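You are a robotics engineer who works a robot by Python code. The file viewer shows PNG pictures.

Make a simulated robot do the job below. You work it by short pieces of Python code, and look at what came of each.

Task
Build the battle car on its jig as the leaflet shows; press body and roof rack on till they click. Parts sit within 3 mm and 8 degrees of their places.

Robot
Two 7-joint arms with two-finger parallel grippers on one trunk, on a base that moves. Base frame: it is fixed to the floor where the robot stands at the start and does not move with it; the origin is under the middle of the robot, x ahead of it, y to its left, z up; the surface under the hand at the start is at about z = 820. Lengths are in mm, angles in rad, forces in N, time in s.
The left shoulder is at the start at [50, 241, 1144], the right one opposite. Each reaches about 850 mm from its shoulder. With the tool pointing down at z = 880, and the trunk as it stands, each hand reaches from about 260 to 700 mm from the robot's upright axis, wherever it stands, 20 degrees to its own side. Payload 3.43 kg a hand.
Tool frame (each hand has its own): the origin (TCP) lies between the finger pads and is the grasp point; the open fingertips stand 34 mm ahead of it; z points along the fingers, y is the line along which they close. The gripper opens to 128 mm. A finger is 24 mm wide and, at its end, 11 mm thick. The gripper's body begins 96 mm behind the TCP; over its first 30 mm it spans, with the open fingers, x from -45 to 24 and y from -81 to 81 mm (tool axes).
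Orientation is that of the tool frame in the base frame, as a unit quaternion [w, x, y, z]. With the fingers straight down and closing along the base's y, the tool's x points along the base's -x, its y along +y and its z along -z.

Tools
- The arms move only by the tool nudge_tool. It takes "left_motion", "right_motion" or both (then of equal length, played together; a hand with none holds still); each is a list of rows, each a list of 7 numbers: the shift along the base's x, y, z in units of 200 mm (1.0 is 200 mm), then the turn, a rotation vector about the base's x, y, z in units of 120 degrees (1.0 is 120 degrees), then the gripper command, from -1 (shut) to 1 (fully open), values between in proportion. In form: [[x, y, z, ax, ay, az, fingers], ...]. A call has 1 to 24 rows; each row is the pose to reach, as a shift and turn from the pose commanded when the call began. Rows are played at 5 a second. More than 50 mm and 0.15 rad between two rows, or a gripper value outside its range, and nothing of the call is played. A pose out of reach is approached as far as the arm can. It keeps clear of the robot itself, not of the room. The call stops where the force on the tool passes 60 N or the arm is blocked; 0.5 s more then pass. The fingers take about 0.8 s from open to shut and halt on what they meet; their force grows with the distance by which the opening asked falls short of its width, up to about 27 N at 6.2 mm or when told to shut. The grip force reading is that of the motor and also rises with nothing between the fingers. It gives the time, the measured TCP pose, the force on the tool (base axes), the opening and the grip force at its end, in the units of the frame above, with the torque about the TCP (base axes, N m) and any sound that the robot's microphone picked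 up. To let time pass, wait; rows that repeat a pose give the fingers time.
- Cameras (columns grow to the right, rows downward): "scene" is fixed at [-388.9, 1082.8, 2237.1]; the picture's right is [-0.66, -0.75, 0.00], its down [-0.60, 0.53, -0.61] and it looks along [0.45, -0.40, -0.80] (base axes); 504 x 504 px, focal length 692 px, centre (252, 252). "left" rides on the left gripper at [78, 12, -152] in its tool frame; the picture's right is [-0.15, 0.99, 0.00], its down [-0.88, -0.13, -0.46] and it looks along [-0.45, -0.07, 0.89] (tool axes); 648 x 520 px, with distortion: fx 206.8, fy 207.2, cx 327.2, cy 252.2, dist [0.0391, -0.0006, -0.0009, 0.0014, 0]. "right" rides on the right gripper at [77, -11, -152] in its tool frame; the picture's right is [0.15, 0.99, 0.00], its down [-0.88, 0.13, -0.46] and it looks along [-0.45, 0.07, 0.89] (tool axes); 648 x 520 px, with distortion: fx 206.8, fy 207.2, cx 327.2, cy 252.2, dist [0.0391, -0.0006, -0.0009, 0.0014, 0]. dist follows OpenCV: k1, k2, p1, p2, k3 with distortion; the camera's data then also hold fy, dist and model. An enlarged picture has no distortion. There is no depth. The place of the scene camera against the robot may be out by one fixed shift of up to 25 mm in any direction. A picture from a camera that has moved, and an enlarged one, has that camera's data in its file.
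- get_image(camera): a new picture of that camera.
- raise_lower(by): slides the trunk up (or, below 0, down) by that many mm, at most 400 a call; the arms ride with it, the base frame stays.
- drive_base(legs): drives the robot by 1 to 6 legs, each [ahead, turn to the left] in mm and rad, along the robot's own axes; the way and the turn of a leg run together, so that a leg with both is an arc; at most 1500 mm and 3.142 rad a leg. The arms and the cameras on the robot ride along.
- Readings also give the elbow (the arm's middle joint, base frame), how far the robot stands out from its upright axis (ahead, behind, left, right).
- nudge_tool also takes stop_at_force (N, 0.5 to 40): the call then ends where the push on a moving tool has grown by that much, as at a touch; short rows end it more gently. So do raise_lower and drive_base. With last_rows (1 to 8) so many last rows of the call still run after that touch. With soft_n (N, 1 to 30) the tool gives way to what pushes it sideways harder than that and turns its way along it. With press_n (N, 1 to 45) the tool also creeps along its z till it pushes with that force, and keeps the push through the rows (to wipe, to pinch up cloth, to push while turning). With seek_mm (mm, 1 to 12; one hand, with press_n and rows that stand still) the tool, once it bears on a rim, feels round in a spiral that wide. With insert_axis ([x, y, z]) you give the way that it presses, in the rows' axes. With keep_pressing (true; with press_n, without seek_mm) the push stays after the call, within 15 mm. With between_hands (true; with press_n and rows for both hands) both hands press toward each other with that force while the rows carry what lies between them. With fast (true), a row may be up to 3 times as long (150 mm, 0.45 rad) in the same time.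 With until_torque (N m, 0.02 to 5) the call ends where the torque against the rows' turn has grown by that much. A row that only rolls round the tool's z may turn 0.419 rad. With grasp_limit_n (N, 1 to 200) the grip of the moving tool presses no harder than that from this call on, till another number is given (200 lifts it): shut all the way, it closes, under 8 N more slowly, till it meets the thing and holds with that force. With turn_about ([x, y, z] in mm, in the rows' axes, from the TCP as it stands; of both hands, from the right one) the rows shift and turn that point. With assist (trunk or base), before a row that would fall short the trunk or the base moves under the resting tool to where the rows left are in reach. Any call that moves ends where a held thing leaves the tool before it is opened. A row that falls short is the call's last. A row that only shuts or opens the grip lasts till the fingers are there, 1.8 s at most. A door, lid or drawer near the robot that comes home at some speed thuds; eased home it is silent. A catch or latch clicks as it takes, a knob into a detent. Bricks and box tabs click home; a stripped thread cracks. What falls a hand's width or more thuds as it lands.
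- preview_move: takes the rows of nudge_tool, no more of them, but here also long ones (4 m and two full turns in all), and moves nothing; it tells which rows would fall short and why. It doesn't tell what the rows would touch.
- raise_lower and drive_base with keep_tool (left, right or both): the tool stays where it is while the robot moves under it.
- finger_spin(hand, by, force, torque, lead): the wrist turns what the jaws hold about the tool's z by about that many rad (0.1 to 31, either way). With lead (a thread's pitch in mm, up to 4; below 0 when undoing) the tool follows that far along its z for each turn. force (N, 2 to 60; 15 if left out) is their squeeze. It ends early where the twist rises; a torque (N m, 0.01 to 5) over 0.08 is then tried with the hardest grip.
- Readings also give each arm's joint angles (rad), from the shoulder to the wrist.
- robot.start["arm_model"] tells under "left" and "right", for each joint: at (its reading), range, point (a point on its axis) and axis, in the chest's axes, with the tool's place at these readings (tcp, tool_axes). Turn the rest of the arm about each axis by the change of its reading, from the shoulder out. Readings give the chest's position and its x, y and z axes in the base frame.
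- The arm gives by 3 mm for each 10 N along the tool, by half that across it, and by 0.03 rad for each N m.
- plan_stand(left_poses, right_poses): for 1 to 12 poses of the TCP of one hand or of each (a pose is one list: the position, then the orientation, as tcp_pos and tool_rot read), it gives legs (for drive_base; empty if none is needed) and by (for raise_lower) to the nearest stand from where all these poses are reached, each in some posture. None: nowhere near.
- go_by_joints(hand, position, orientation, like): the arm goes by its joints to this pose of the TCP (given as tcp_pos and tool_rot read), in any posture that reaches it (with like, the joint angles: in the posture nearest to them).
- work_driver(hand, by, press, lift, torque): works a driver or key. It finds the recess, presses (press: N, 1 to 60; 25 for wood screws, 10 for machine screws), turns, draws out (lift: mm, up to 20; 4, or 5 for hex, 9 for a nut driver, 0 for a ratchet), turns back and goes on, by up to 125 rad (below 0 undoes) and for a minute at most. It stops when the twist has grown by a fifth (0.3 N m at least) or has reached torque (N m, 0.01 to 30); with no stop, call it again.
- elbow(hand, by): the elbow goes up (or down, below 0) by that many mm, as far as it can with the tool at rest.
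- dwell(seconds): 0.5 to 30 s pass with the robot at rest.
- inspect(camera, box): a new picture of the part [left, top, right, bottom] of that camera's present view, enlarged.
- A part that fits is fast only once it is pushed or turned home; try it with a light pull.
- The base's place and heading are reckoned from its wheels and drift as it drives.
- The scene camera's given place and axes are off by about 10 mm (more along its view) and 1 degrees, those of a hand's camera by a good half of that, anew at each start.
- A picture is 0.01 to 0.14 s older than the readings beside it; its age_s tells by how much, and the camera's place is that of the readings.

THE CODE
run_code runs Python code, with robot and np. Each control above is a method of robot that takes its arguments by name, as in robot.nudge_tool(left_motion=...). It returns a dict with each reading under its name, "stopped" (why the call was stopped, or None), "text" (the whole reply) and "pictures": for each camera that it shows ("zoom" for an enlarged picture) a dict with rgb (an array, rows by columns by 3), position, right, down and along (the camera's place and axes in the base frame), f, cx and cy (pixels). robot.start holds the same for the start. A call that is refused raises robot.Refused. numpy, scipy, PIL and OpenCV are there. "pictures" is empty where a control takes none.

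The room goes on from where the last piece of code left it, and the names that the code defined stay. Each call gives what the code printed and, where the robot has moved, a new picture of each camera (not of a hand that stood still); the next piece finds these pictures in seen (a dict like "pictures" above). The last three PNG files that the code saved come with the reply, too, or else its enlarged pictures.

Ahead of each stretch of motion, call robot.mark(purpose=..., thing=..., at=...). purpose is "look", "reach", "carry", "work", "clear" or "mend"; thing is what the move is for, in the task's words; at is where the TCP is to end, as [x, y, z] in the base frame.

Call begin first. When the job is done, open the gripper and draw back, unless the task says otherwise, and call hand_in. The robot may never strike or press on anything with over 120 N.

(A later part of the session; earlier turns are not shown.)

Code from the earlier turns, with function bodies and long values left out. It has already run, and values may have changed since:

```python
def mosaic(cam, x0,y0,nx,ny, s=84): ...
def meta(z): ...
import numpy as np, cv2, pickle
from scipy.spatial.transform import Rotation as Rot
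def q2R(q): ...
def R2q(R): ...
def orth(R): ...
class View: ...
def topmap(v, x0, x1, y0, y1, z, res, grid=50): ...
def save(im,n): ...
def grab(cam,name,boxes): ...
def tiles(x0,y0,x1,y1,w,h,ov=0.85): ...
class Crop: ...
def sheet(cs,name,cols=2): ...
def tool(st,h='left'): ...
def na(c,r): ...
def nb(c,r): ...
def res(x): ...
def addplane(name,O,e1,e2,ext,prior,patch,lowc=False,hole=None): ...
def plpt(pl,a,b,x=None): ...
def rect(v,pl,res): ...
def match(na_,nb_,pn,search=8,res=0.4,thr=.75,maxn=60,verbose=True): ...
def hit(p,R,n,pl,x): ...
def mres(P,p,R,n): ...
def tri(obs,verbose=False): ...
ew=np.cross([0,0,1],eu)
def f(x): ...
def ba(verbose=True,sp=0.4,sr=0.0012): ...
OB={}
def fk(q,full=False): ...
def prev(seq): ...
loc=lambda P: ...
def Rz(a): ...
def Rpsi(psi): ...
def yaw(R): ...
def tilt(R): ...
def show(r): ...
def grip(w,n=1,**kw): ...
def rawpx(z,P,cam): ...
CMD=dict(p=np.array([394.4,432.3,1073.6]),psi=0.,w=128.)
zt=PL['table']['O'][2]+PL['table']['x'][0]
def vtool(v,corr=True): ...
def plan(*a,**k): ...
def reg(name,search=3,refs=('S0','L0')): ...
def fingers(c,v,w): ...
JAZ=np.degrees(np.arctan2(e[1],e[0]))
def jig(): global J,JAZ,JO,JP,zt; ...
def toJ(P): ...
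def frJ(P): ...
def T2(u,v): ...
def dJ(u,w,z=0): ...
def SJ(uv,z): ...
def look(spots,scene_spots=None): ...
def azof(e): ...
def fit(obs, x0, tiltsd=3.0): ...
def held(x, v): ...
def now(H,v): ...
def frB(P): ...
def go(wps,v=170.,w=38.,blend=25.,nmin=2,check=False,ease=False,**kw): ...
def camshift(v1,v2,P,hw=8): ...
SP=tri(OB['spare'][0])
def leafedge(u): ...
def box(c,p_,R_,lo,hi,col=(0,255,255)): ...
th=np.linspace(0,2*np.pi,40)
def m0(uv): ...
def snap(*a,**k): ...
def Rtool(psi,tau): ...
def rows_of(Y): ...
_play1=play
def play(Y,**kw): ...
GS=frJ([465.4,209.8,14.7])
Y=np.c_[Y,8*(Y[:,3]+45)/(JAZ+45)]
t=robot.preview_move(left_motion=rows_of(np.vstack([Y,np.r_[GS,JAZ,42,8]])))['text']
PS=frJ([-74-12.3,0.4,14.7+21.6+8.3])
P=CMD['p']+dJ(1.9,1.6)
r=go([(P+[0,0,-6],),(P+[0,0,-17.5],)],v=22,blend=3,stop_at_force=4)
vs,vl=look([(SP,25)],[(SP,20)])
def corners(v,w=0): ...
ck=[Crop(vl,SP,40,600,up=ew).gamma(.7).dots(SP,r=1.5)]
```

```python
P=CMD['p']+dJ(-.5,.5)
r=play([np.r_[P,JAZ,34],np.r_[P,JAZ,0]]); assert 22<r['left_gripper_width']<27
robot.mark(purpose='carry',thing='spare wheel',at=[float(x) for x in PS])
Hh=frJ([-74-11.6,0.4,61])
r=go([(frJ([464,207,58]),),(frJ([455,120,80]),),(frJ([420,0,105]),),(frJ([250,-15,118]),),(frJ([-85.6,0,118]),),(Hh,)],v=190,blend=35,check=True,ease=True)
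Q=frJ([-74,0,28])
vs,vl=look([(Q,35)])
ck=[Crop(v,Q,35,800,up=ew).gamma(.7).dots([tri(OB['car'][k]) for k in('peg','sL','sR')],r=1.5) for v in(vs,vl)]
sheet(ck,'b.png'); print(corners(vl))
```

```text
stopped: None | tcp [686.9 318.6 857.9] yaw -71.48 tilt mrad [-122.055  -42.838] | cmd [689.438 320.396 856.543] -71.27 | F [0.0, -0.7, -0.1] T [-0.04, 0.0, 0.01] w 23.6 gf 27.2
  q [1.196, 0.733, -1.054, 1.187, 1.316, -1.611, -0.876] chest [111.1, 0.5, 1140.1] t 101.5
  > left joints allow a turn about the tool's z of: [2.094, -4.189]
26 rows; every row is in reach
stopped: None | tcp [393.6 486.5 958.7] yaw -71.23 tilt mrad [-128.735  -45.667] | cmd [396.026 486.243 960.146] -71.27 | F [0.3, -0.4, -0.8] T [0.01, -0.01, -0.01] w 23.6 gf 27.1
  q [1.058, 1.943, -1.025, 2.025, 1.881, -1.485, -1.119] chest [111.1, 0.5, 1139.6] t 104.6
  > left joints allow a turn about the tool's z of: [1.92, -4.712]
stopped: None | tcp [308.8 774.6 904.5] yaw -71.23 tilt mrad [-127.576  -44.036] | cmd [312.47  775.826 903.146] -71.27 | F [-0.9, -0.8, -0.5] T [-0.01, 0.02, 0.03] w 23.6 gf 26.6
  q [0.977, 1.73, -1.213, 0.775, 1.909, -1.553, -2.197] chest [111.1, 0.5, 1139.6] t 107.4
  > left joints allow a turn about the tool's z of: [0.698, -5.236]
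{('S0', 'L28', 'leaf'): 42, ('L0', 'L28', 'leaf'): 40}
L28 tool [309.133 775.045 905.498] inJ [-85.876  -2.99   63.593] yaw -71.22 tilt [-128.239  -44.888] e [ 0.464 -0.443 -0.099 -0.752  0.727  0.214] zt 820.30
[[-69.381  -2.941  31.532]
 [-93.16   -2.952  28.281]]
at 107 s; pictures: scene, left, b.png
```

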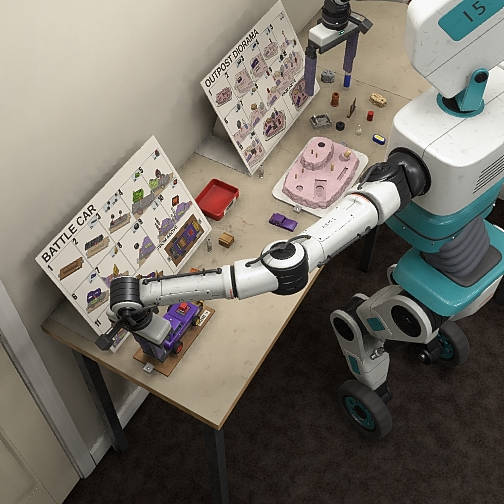

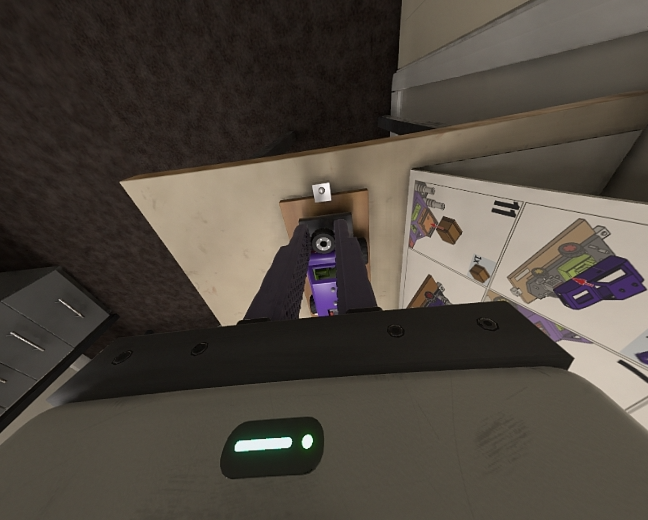

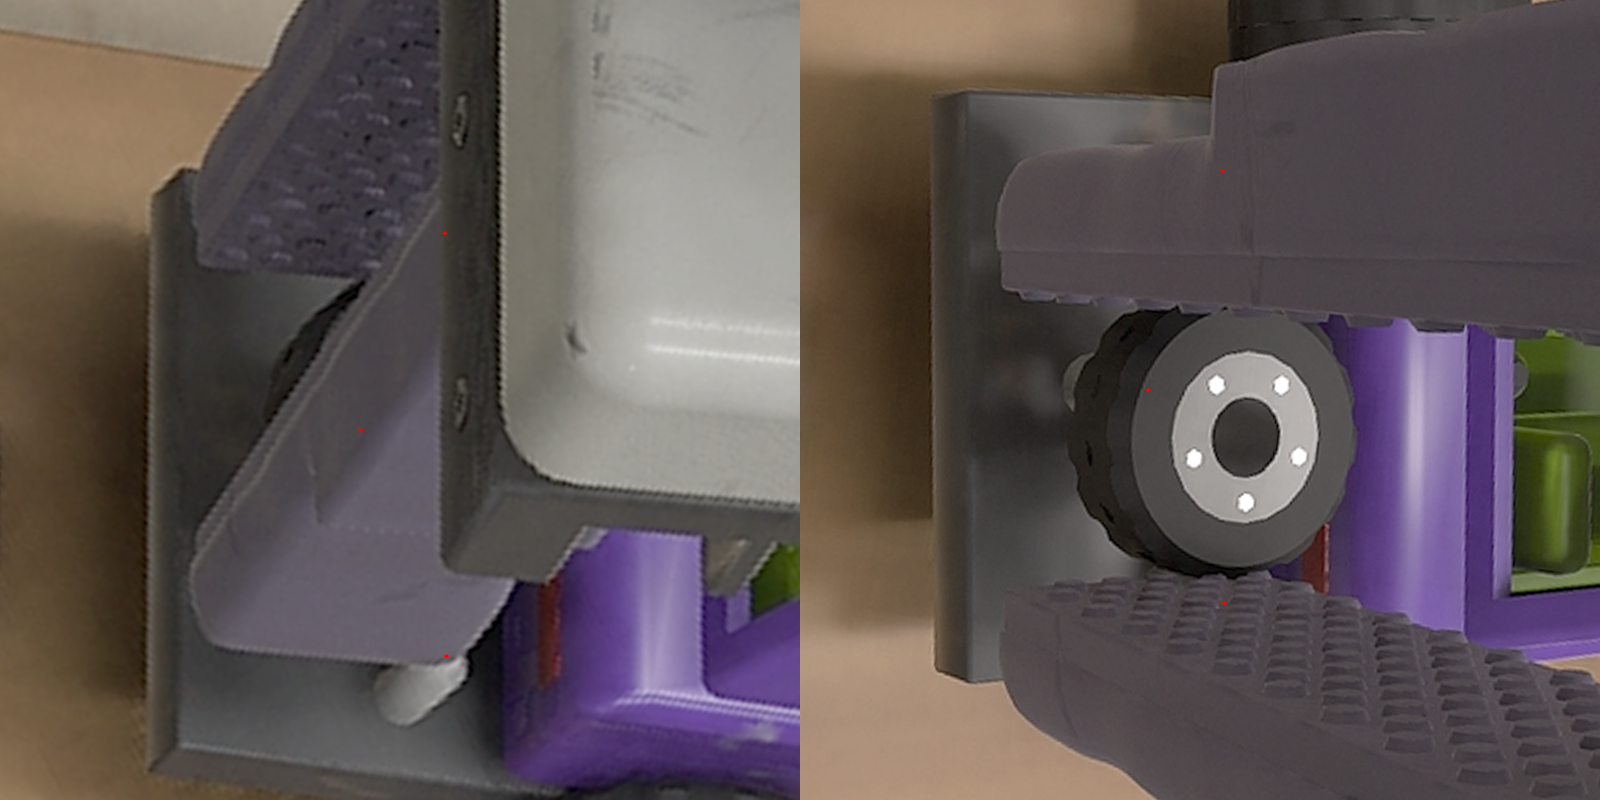

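```python
a,b=ck
X=toJ(b.onz([446,437],JO[2]+37.8)); bolts=toJ(b.onz([[416.5,384.5],[481.5,384.5],[499,456.5],[446,502],[394,458.5]],JO[2]+37.8)); print(X,np.linalg.norm(bolts-bolts.mean(0),axis=1),bolts.mean(0))
print('chassis rear corners',toJ(b.onz([[168,91],[170,681]],JO[2]+8.3)))
x=np.r_[X[:2],37.8-10.6,0,0,0]; H=held(x,vl); TG=np.array([-74.1,0.45]); d=TG-x[:2]; print(d)
P=CMD['p']+dJ(*(d*.85))
r=go([(P+[0,0,-(x[2]-21.5)],)],v=14,stop_at_force=3)
vs,vl=look([(Q,30)],[(Q,20)]); x=now(H,vl); print(x,corners(vl))
ck=[Crop(v,Q,35,500,up=ew).gamma(.7).dots([tri(OB['car'][k]) for k in('peg','sL','sR')],r=1.5) for v in(vs,vl)]
sheet(ck,'b.png')
```

```text
[-75.204  -2.457  37.8  ] [5.478 5.467 5.479 5.449 5.472] [-75.025  -2.486  37.8  ]
chassis rear corners [[-86.644  27.519   8.3  ]
 [-86.849 -26.886   8.3  ]]
[1.104 2.907]
stopped: None | tcp [313.3 777.  897.2] yaw -71.24 tilt mrad [-129.202  -42.862] | cmd [315.112 775.731 897.446] -71.27 | F [0.1, -1.1, 0.2] T [0.01, 0.01, -0.01] w 23.6 gf 26.5
  q [0.974, 1.71, -1.222, 0.756, 1.913, -1.543, -2.204] chest [111.1, 0.5, 1139.6] t 108.7
  > left joints allow a turn about the tool's z of: [0.698, -5.236]
{('S0', 'L29', 'leaf'): 38, ('S0', 'L29', 'table'): 2, ('L0', 'L29', 'leaf'): 36, ('L0', 'L29', 'table'): 1}
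L29 tool [312.698 776.215 899.085] inJ [-85.84    0.796  57.195] yaw -71.24 tilt [-128.812  -44.523] e [ 0.319  0.399  0.441 -0.527  0.001  0.16 ] zt 820.29
[-75.139   1.302  20.797  -0.03   -0.026  -0.018] [[-69.332   0.821  25.14 ]
 [-93.11    0.821  21.88 ]]
at 109 s; pictures: scene, left, b.png
```

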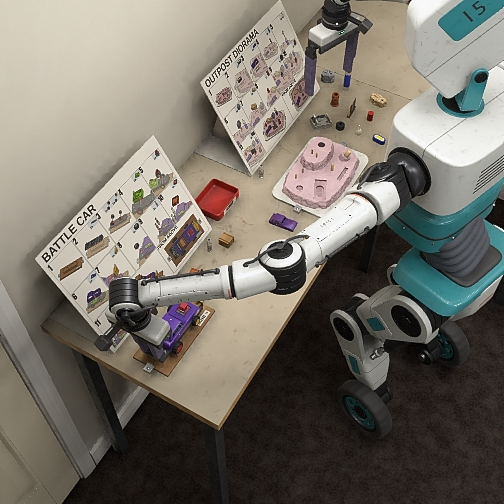

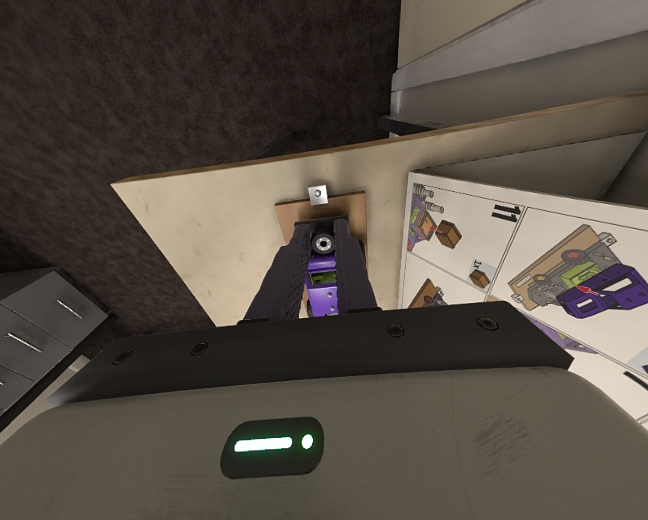

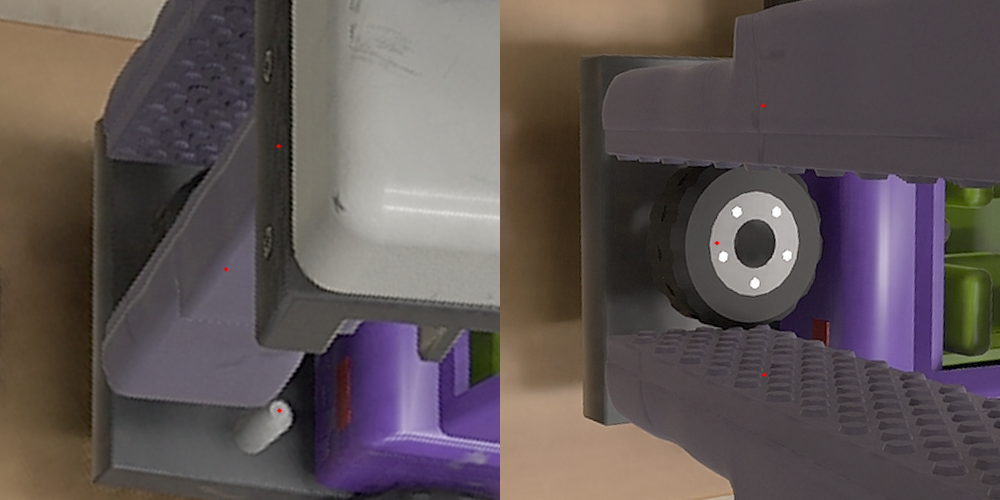

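```python
P=CMD['p']+dJ(.6,-.4)
r=play([np.r_[P-[0,0,z],CMD['psi'],0] for z in(.5,2,4.5,7.5,10,12,14)],stop_at_force=4)
Q=frJ([-74,0,18])
vs,vl=look([(Q,30)],[(Q,20)]); x=now(H,vl); print(x,corners(vl))
ck=[Crop(v,Q,35,600,up=ew).gamma(.7).dots([tri(OB['car'][k]) for k in('peg','sL','sR')],r=1.5) for v in(vs,vl)]
sheet(ck,'b.png')
```

```text
stopped: stopped in row 7 (left hand): the force on the tool changed by as much as was asked; the commanded pose now lies on the row's line, as far along as the tool got | tcp [311.9 775.1 886.9] yaw -71.23 tilt mrad [-127.576  -44.036] | cmd [314.926 775.035 886.899] -71.27 | F [-0.8, -0.4, 0.2] T [0.0, -0.02, -0.01] w 23.6 gf 26.7
  q [0.965, 1.71, -1.265, 0.763, 1.953, -1.506, -2.21] chest [111.1, 0.4, 1139.6] t 110.7
  > left joints allow a turn about the tool's z of: [0.698, -5.236]
  > stopped in row 7 (left hand): the force on the tool changed by as much as was asked; the commanded pose now lies on the row's line, as far along as the tool got
{('S0', 'L30', 'leaf'): 35, ('L0', 'L30', 'leaf'): 33, ('L0', 'L30', 'table'): 1}
L30 tool [311.321 775.36  888.243] inJ [-85.477  -0.754  46.344] yaw -71.23 tilt [-128.457  -44.427] e [ 0.348  0.458 -0.065  1.296 -0.152  0.498] zt 820.30
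[-74.778  -0.25    9.941  -0.03   -0.002  -0.008] [[-68.98   -0.728  14.284]
 [-92.759  -0.729  11.032]]
at 111 s; pictures: scene, left, b.png
```

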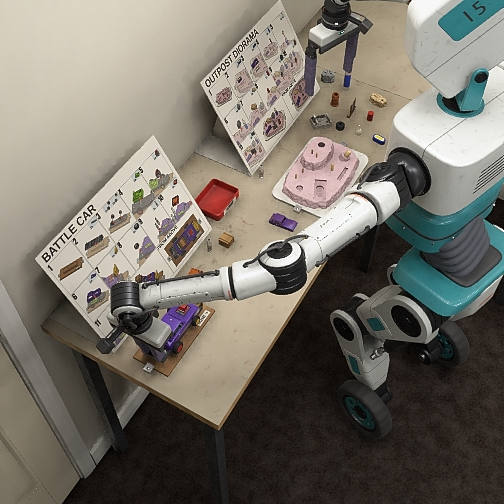

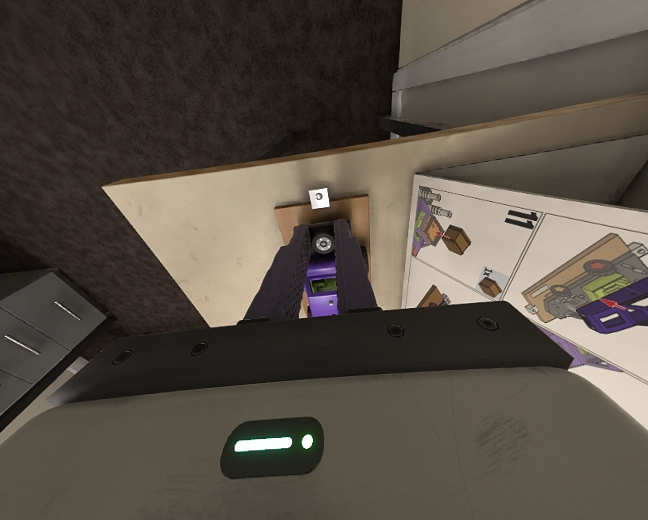

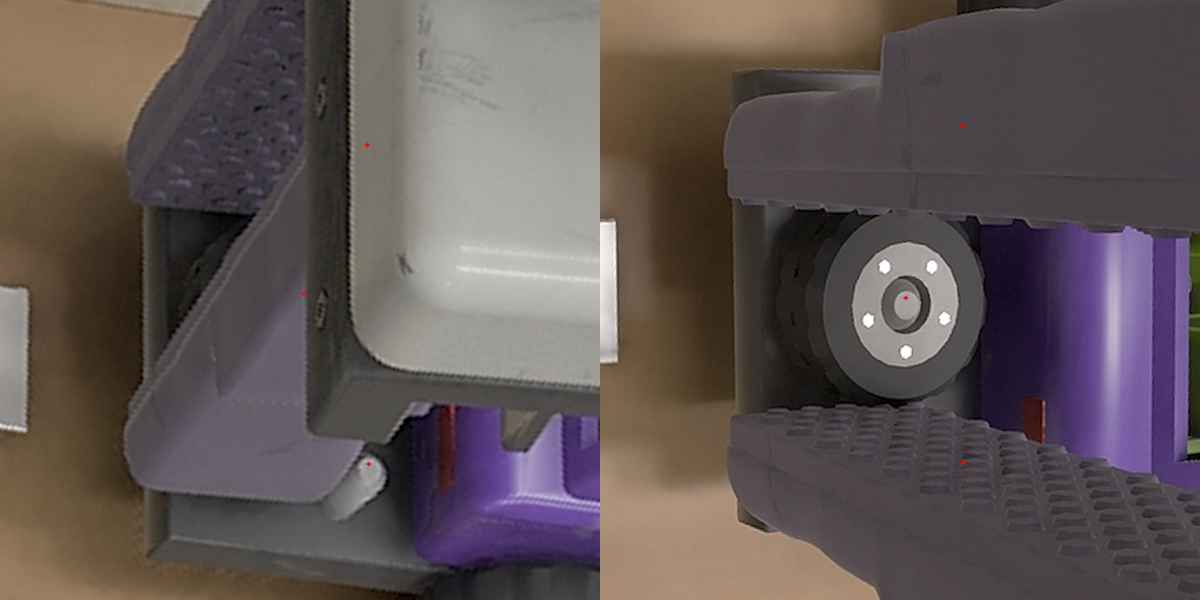

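```python
robot.mark(purpose='clear',thing='spare wheel',at=[313,778,950])
r=grip(33)
S1=tri(OB['st1'][0]); s1=toJ(S1); G=frJ([s1[0]-6,s1[1],-21.6+49]); print(s1)
robot.mark(purpose='reach',thing='exhaust stack',at=[float(x) for x in G])
c0=toJ(CMD['p']); BI=np.array([1.5,0,0])
Y=plan([(frJ([c0[0]-3,c0[1],78]),JAZ,33),(frJ([c0[0]-3,c0[1],112]),JAZ,33),(frJ([s1[0]-6,s1[1],105])+BI,JAZ,25),(frJ([s1[0]-6,s1[1],73])+BI,JAZ,25)],v=180,blend=20)
Y=np.vstack([Y]+[Y[-1]-[0,0,z,0,0] for z in(4.5,7.5,9)])
Y=np.c_[Y,np.interp(toJ(Y[:,:3])[:,0],[-80,180],[8,0])]
t=robot.preview_move(left_motion=rows_of(Y))['text']; print(len(Y),t); assert 'every' in t
r=play(Y)
vs,vl=look([(S1-[0,0,15],30)],[(frJ([-60,0,15]),40),(S1,20)])
ck=[Crop(vs,frJ([-70,0,15]),40,700,up=ew).gamma(.6).dots([tri(OB['car'][k]) for k in('peg','sL','sR')],r=1.5),Crop(vl,S1-[0,0,15],40,700,up=ew).gamma(.8).dots(S1,r=1.5)]
sheet(ck,'b.png'); print(CMD)
```

```text
stopped: None | tcp [312.  775.1 886.9] yaw -71.23 tilt mrad [-127.576  -44.036] | cmd [314.926 775.035 886.899] -71.27 | F [-0.2, -0.6, -0.6] T [-0.01, 0.04, 0.01] w 33.3 gf 0.1
  q [0.965, 1.712, -1.265, 0.764, 1.953, -1.506, -2.208] chest [111.1, 0.5, 1139.6] t 111.5
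  > left_mean force: [0.01, 0.29, 0.18]
  > left joints allow a turn about the tool's z of: [0.698, -5.236]
[246.787  61.063  22.432]
17 every row is in reach
stopped: None | tcp [474.1 486.7 907. ] yaw -71.04 tilt mrad [1.162 1.628] | cmd [476.284 486.312 905.899] -71.24 | F [-0.5, -1.1, 0.7] T [-0.02, 0.01, 0.03] w 24.6 gf 0.0
  q [0.915, 1.571, -0.908, 1.857, 1.571, -1.581, -0.953] chest [111.1, 0.5, 1139.6] t 115.4
  > left joints allow a turn about the tool's z of: [1.92, -3.84]
{('S0', 'L31', 'leaf'): 49, ('S0', 'L31', 'table'): 3, ('S0', 'L31', 'jig'): 2, ('L0', 'L31', 'leaf'): 28, ('L0', 'L31', 'table'): 4, ('L0', 'L31', 'jig'): 3}
L31 tool [473.494 486.384 907.274] inJ [240.291  59.869  65.203] yaw -70.99 tilt [2.336 3.454] e [-0.239 -1.332  0.502 -0.449  0.32  -0.21 ] zt 820.47
{'p': array([476.284, 486.312, 905.899]), 'psi': -71.23938755448638, 'w': 25.0, 'tau': 0.0}
at 115 s; pictures: scene, left, b.png
```

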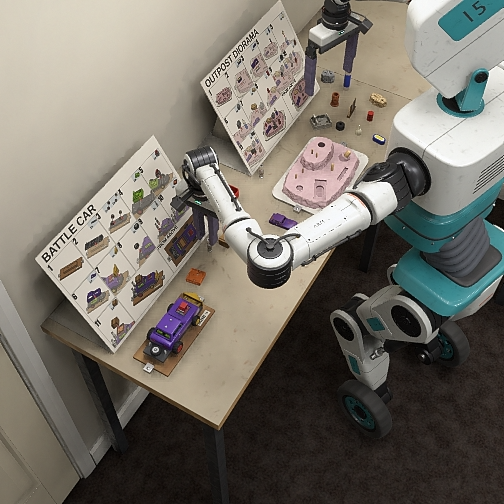

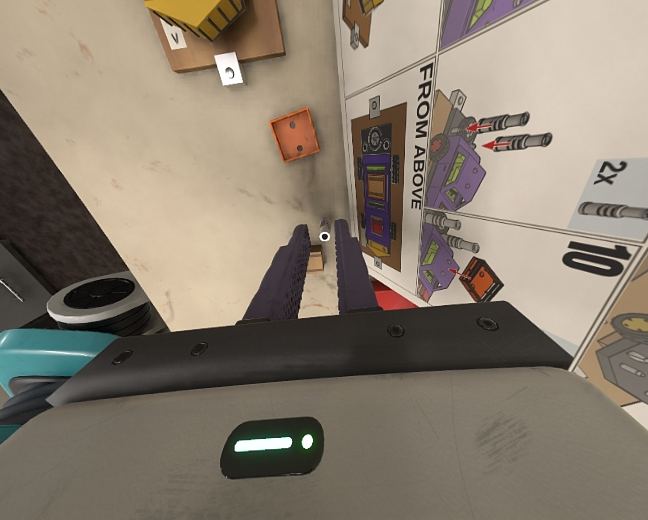

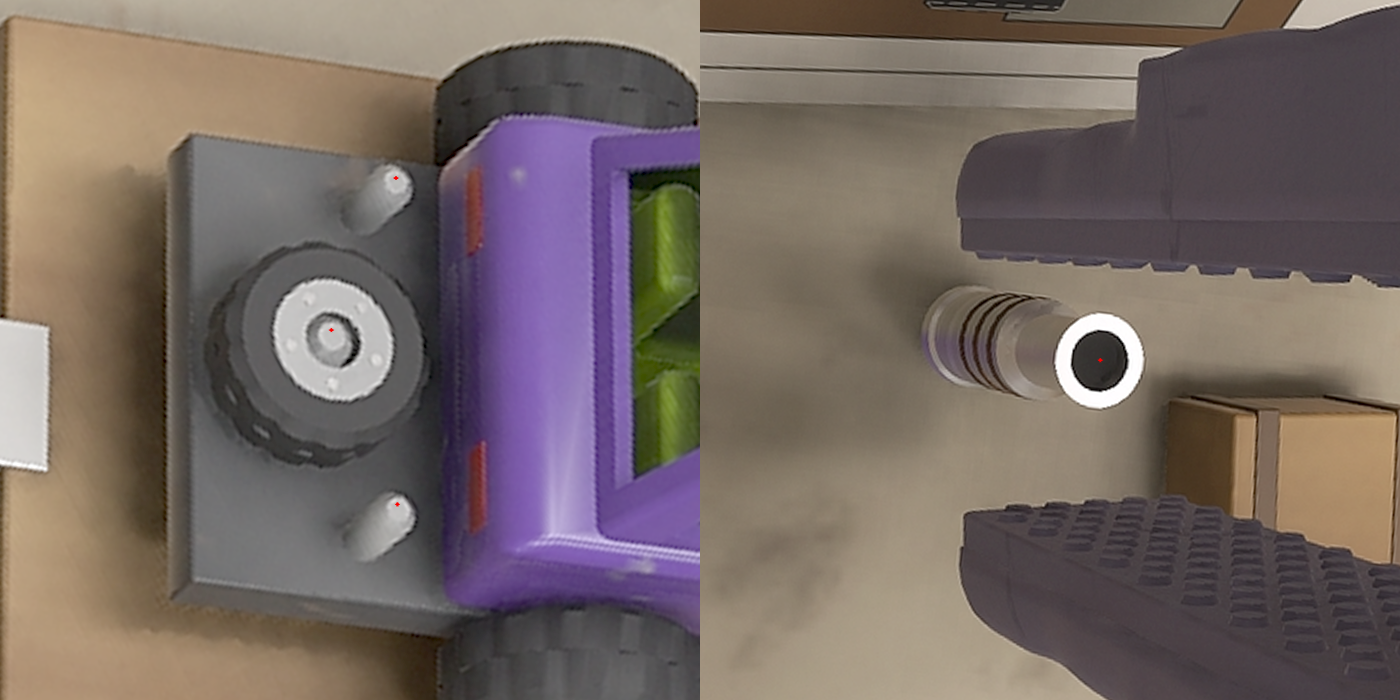

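```python
pins=toJ(ck[0].onz([[396,183],[397.5,509.5]],JO[2]+19.2)); print(pins)
P=CMD['p']+dJ(.5,.8)
r=go([([P[0],P[1],G[2]-.5],)],v=60,ease=True)
vs,vl=look([(S1-[0,0,15],25)],[(S1,15)])
c=Crop(vl,S1-[0,0,15],35,600,up=ew).gamma(.8).dots(tri(OB['st1'][0]),r=1.5); save(c.im,'b.png')
```

```text
[[-66.001  19.569  19.2  ]
 [-65.866 -20.299  19.2  ]]
stopped: None | tcp [475.1 485.2 868.3] yaw -71.04 tilt mrad [0.696 4.417] | cmd [477.203 486.095 868.799] -71.24 | F [-0.5, -0.3, -0.9] T [-0.02, 0.0, 0.01] w 24.6 gf 0.1
  q [0.852, 1.559, -0.956, 1.85, 1.534, -1.477, -0.949] chest [111.1, 0.5, 1139.6] t 117.2
  > left joints allow a turn about the tool's z of: [1.92, -3.84]
{('S0', 'L32', 'leaf'): 52, ('S0', 'L32', 'table'): 9, ('S0', 'L32', 'jig'): 2, ('L0', 'L32', 'leaf'): 32, ('L0', 'L32', 'table'): 12, ('L0', 'L32', 'jig'): 2}
L32 tool [474.768 485.69  870.688] inJ [241.352  60.862  28.657] yaw -71.01 tilt [1.882 3.747] e [ 0.851  0.82  -0.215 -0.574  0.455 -0.513] zt 820.43
at 117 s; pictures: scene, left, b.png
```

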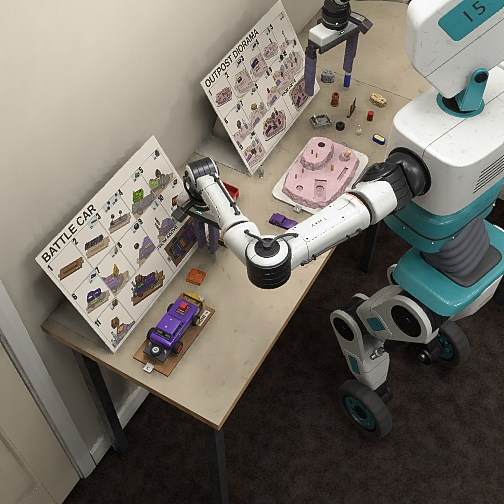

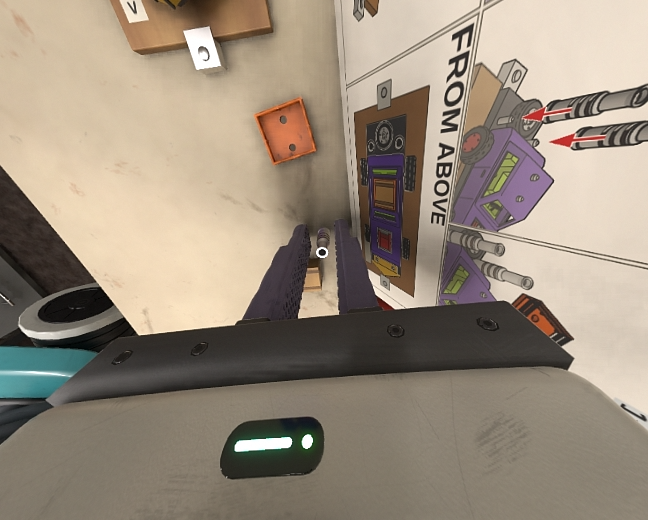

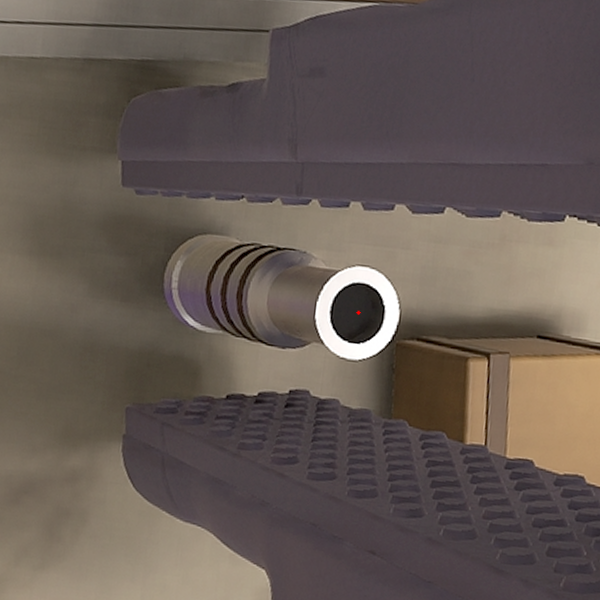

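```python
H=held(np.r_[toJ(tri(OB['st1'][0]))[:2],zt-JO[2],0,0,0],vl); vref=vl; cref=c
r=grip(0); assert 8<r['left_gripper_width']<14
BJ=np.array([2.8,0,-1.5])
T=frJ([-66-5.4-.7,19.6,75])+BJ
robot.mark(purpose='carry',thing='exhaust stack',at=[float(T[0]),float(T[1]),900])
c0=toJ(CMD['p'])
r=go([(frJ([c0[0],c0[1],65]),),(frJ([c0[0]-25,c0[1]-10,118]),),([T[0],T[1],JO[2]+122],),(T,)],v=180,blend=20,check=True,ease=True)
Q=frJ([-66,20,35])
vs,vl=look([(Q,35)]); x=now(H,vl); print(x)
def stackmodel(c,x):
    R=Rot.from_euler('xyz',x[3:],degrees=True).as_matrix()
    for rad,z in((6.2,0.3),(5.1,44)): c.line(frJ(np.c_[rad*np.cos(th),rad*np.sin(th),z+0*th]@R.T+x[:3]))
    return c
ck=[stackmodel(Crop(v,Q,30,750,up=ew).gamma(.6),x).dots(frJ(pins),r=1.5) for v in(vs,vl)]
sheet(ck,'b.png')
```

```text
stopped: None | tcp [475.  485.3 868.2] yaw -71.04 tilt mrad [0.696 4.417] | cmd [477.203 486.095 868.799] -71.24 | F [0.1, 0.1, 0.5] T [0.0, -0.04, -0.04] w 10.0 gf 27.0
  q [0.852, 1.56, -0.956, 1.85, 1.534, -1.477, -0.949] chest [111.1, 0.5, 1139.6] t 117.9
  > left_mean force: [-0.12, -0.11, -0.17]
  > left joints allow a turn about the tool's z of: [1.92, -3.84]
17 rows; every row is in reach
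stopped: None | tcp [337.4 767.4 917.4] yaw -71.20 tilt mrad [6.746 2.551] | cmd [337.713 769.231 915.531] -71.24 | F [0.7, -0.2, 0.1] T [-0.01, 0.0, -0.03] w 10.0 gf 26.8
  q [0.949, 1.775, -1.133, 1.011, 1.758, -1.485, -1.984] chest [111.1, 0.5, 1140.2] t 121.7
  > left joints allow a turn about the tool's z of: [0.873, -4.887]
{('S0', 'L33', 'leaf'): 47, ('S0', 'L33', 'table'): 7, ('L0', 'L33', 'leaf'): 46, ('L0', 'L33', 'table'): 3}
L33 tool [336.023 767.626 917.451] inJ [-70.222  20.155  75.454] yaw -71.06 tilt [6.251 2.25 ] e [ 0.425  0.434 -0.138  0.543  0.18   0.245] zt 820.40
[-64.985  20.476  25.137   0.161   0.21   -0.055]
at 122 s; pictures: scene, left, b.png
```

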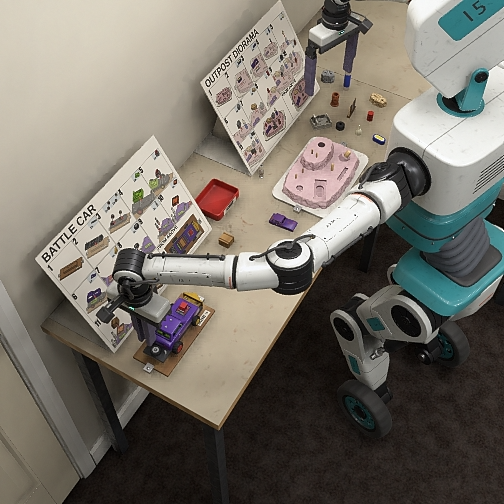

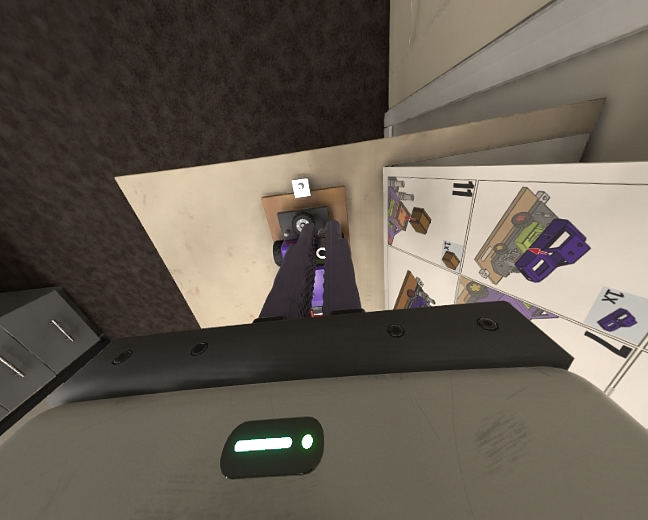

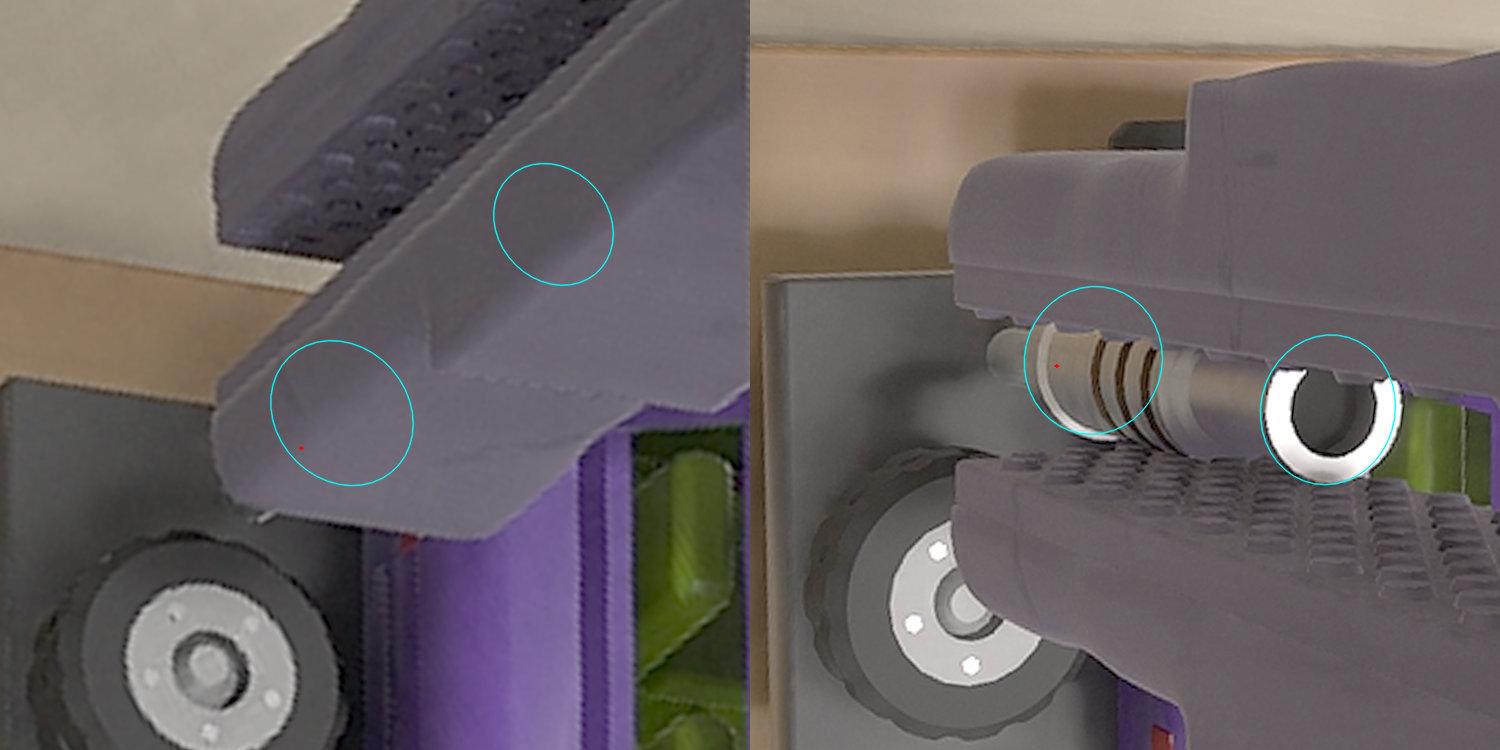

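```python
c1_=stackmodel(Crop(vref,frJ(now(H,vref)[:3]+[0,0,18]),20,700,up=ew).gamma(.6),now(H,vref)); c2_=stackmodel(Crop(vl,frJ(x[:3]+[0,0,18]),20,700,up=ew).gamma(.6),x)
sheet([c1_.im[150:550],c2_.im[150:550]],'b.png')
```

```text
at 122 s; pictures: b.png
```

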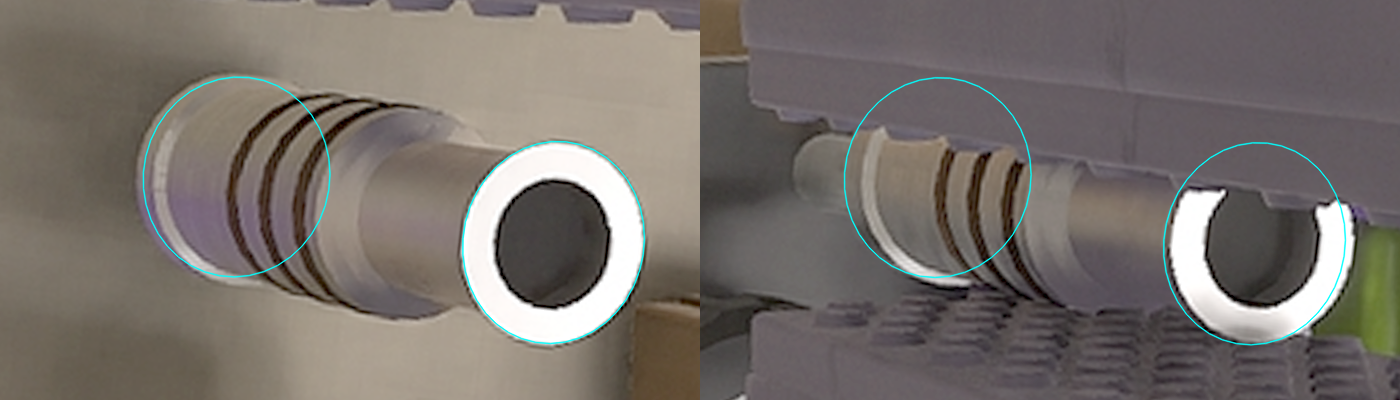

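```python
x[:2]+=[.46,-.3]; H=held(x,vl); TG=pins[0,:2]
def seat(x,H,TG,zpin,zseat,Q,g1=.55,F=3.5):
    global vs,vl
    P=CMD['p']+dJ(*((TG-x[:2])*g1))
    r=go([(P+[0,0,-(x[2]-zpin-1.6)],)],v=14,stop_at_force=3)
    vs,vl=look([(Q,25)],[(Q,20)]); x=now(H,vl); d=TG-x[:2]; print(x,'off',d)
    if r['stopped'] or np.linalg.norm(d)>1.6: return x
    P=CMD['p']+dJ(*(d*.6)); D=x[2]-zseat+2
    r=play([np.r_[P-[0,0,z],CMD['psi'],0] for z in np.r_[.6,np.linspace(2,D,int(D/2.6)+1)]],stop_at_force=F)
    vs,vl=look([(Q,25)],[(Q,20)]); x=now(H,vl); print(x); return x
x=seat(x,H,TG,19.2,8.3,Q)
ck=[stackmodel(Crop(v,frJ([-66,20,22]),30,650,up=ew).gamma(.6),x).dots(frJ(pins),r=1.5) for v in(vs,vl)]
sheet(ck,'b.png')
```

```text
stopped: None | tcp [334.2 771.2 912.2] yaw -71.20 tilt mrad [6.746 2.551] | cmd [337.136 769.892 911.194] -71.24 | F [0.2, 0.3, 0.2] T [0.0, 0.0, 0.01] w 10.0 gf 27.0
  q [0.946, 1.768, -1.145, 0.995, 1.765, -1.473, -1.997] chest [111.1, 0.5, 1140.2] t 122.8
  > left joints allow a turn about the tool's z of: [0.873, -4.887]
{('S0', 'L34', 'leaf'): 46, ('S0', 'L34', 'table'): 7, ('L0', 'L34', 'leaf'): 42, ('L0', 'L34', 'table'): 3}
L34 tool [334.607 770.226 912.732] inJ [-73.149  19.661  70.77 ] yaw -71.05 tilt [6.064 3.133] e [0.035 0.58  0.741 0.13  0.113 0.125] zt 820.37
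[-67.451  19.639  20.42    0.109   0.217  -0.045] off [ 1.45 -0.07]
stopped: stopped in row 7 (left hand): the force on the tool changed by as much as was asked; the commanded pose now lies on the row's line, as far along as the tool got | tcp [334.5 770.2 899.3] yaw -71.20 tilt mrad [6.746 2.551] | cmd [337.376 769.055 899.297] -71.24 | F [-0.9, 0.4, -0.5] T [-0.01, -0.01, 0.0] w 10.0 gf 26.8
  q [0.941, 1.768, -1.189, 1.004, 1.792, -1.431, -1.995] chest [111.1, 0.4, 1140.1] t 125.1
  > left joints allow a turn about the tool's z of: [0.873, -5.061]
  > stopped in row 7 (left hand): the force on the tool changed by as much as was asked; the commanded pose now lies on the row's line, as far along as the tool got
{('S0', 'L35', 'leaf'): 39, ('S0', 'L35', 'table'): 5, ('L0', 'L35', 'leaf'): 36, ('L0', 'L35', 'table'): 3}
L35 tool [334.037 769.347 900.148] inJ [-72.501  18.858  58.225] yaw -71.07 tilt [5.757 2.235] e [ 0.655  0.479  1.221  1.521 -0.873 -0.427] zt 820.33
[-66.774  18.874   7.866   0.154   0.186  -0.062]
at 125 s; pictures: scene, left, b.png
```

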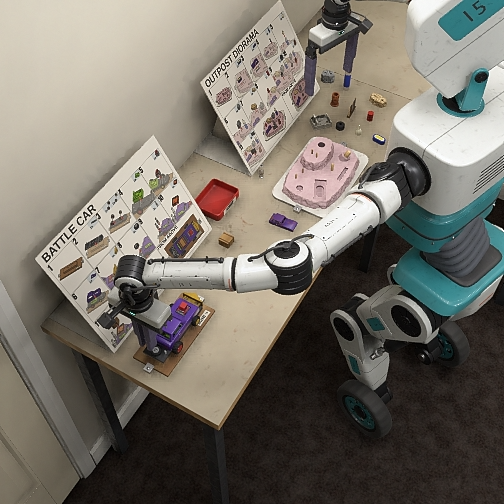

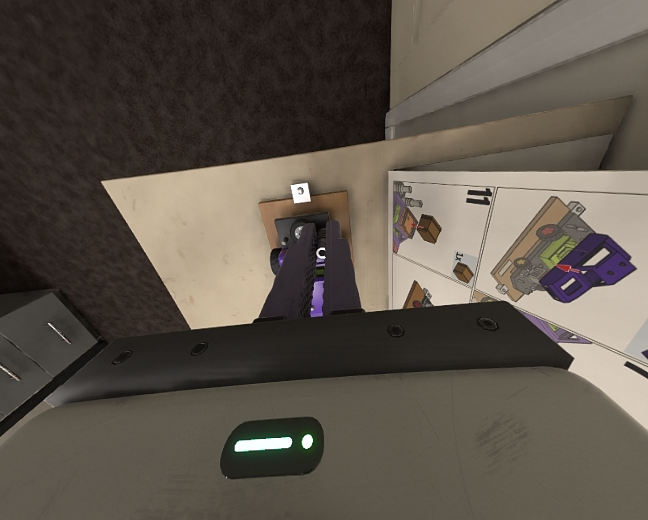

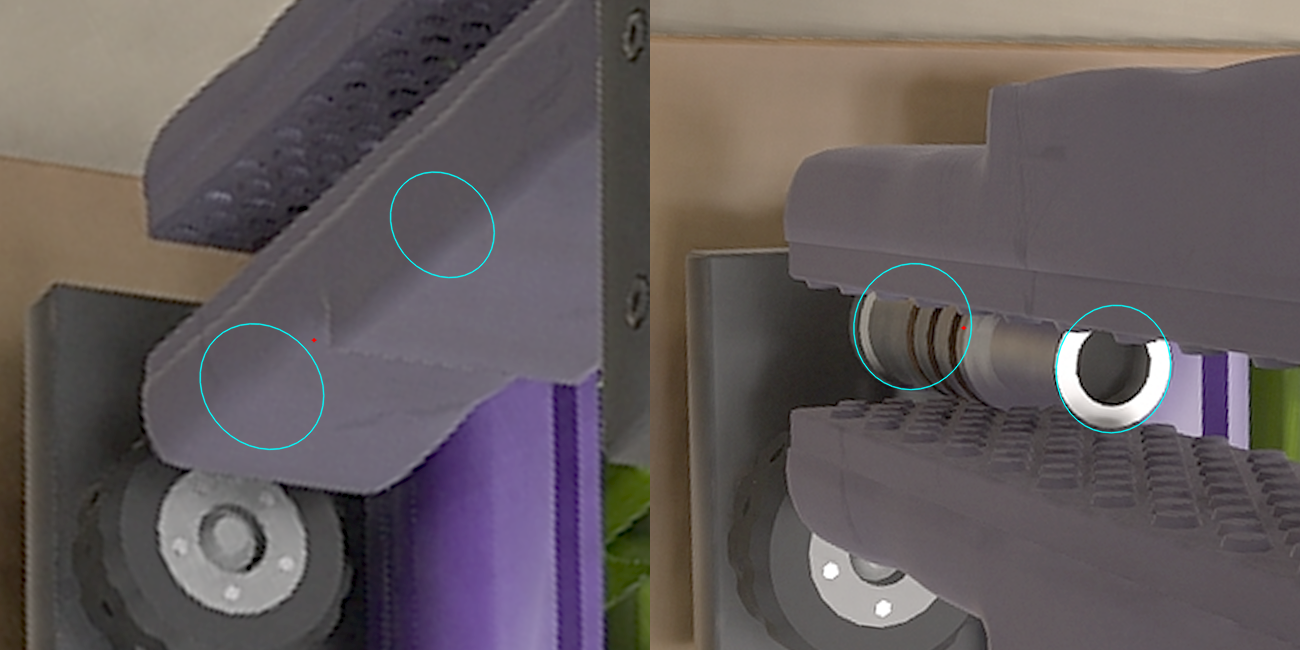

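```python
robot.mark(purpose='clear',thing='exhaust stack',at=[337,769,955])
r=grip(25)
s2=np.array([533.5,73.3,22.4]); S2=frJ(s2); G=frJ([s2[0],s2[1]-5.5,-21.6+49.5]); BI=np.array([2.4,0,-1.3])
robot.mark(purpose='reach',thing='second exhaust stack',at=[float(x_) for x_ in G])
c0=toJ(CMD['p'])
r=go([(frJ([c0[0],c0[1],95]),CMD['psi']),(frJ([c0[0],c0[1],120]),),(frJ([300,35,115]),),(frJ([s2[0],s2[1]-5.5,105])+BI,JAZ+90),(frJ([s2[0],s2[1]-5.5,66])+BI,JAZ+90)],v=215,blend=22,check=True,ease=True)
vs,vl=look([(S2-[0,0,15],30)],[(frJ([-60,0,15]),40),(S2,20)])
ck=[Crop(vs,frJ([-66,0,22]),42,700,up=ew).gamma(.6).dots(frJ(pins),r=1.5),Crop(vl,S2-[0,0,15],40,700,up=ew).gamma(.8).dots(S2,r=1.5)]
stackmodel(ck[0],np.array([-66.3,19.4,8.3,0,0,0]))
sheet(ck,'b.png'); print(CMD)
```

```text
stopped: None | tcp [334.6 770.2 899.2] yaw -71.20 tilt mrad [6.746 2.551] | cmd [337.376 769.055 899.297] -71.24 | F [-0.6, 0.6, 0.2] T [0.03, 0.01, 0.0] w 25.1 gf 0.1
  q [0.941, 1.768, -1.189, 1.004, 1.792, -1.431, -1.995] chest [111.1, 0.5, 1140.2] t 125.6
  > left_mean force: [0.28, 0.5, -0.21]
  > left joints allow a turn about the tool's z of: [0.873, -5.061]
22 rows; every row is in reach
stopped: None | tcp [574.6 212.7 906.9] yaw 19.00 tilt mrad [-1.321  7.893] | cmd [577.769 211.323 906.623] 18.77 | F [-0.3, 0.4, -0.4] T [0.01, 0.04, -0.03] w 25.1 gf 0.0
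  q [1.356, 0.778, -1.283, 1.775, 1.456, -1.735, 1.297] chest [111.1, 0.5, 1140.0] t 130.3
  > left joints allow a turn about the tool's z of: [4.189, -1.745]
{('S0', 'L36', 'leaf'): 10, ('S0', 'L36', 'table'): 12, ('L0', 'L36', 'leaf'): 11, ('L0', 'L36', 'table'): 9}
L36 tool [575.699 212.198 907.445] inJ [532.78   68.418  65.573] yaw 18.92 tilt [-2.909  6.979] e [ 0.232  0.393 -0.08   0.261 -0.948  0.366] zt 820.28
{'p': array([577.769, 211.323, 906.623]), 'psi': 18.76997635650531, 'w': 25.0, 'tau': 0.0}
at 130 s; pictures: scene, left, b.png
```

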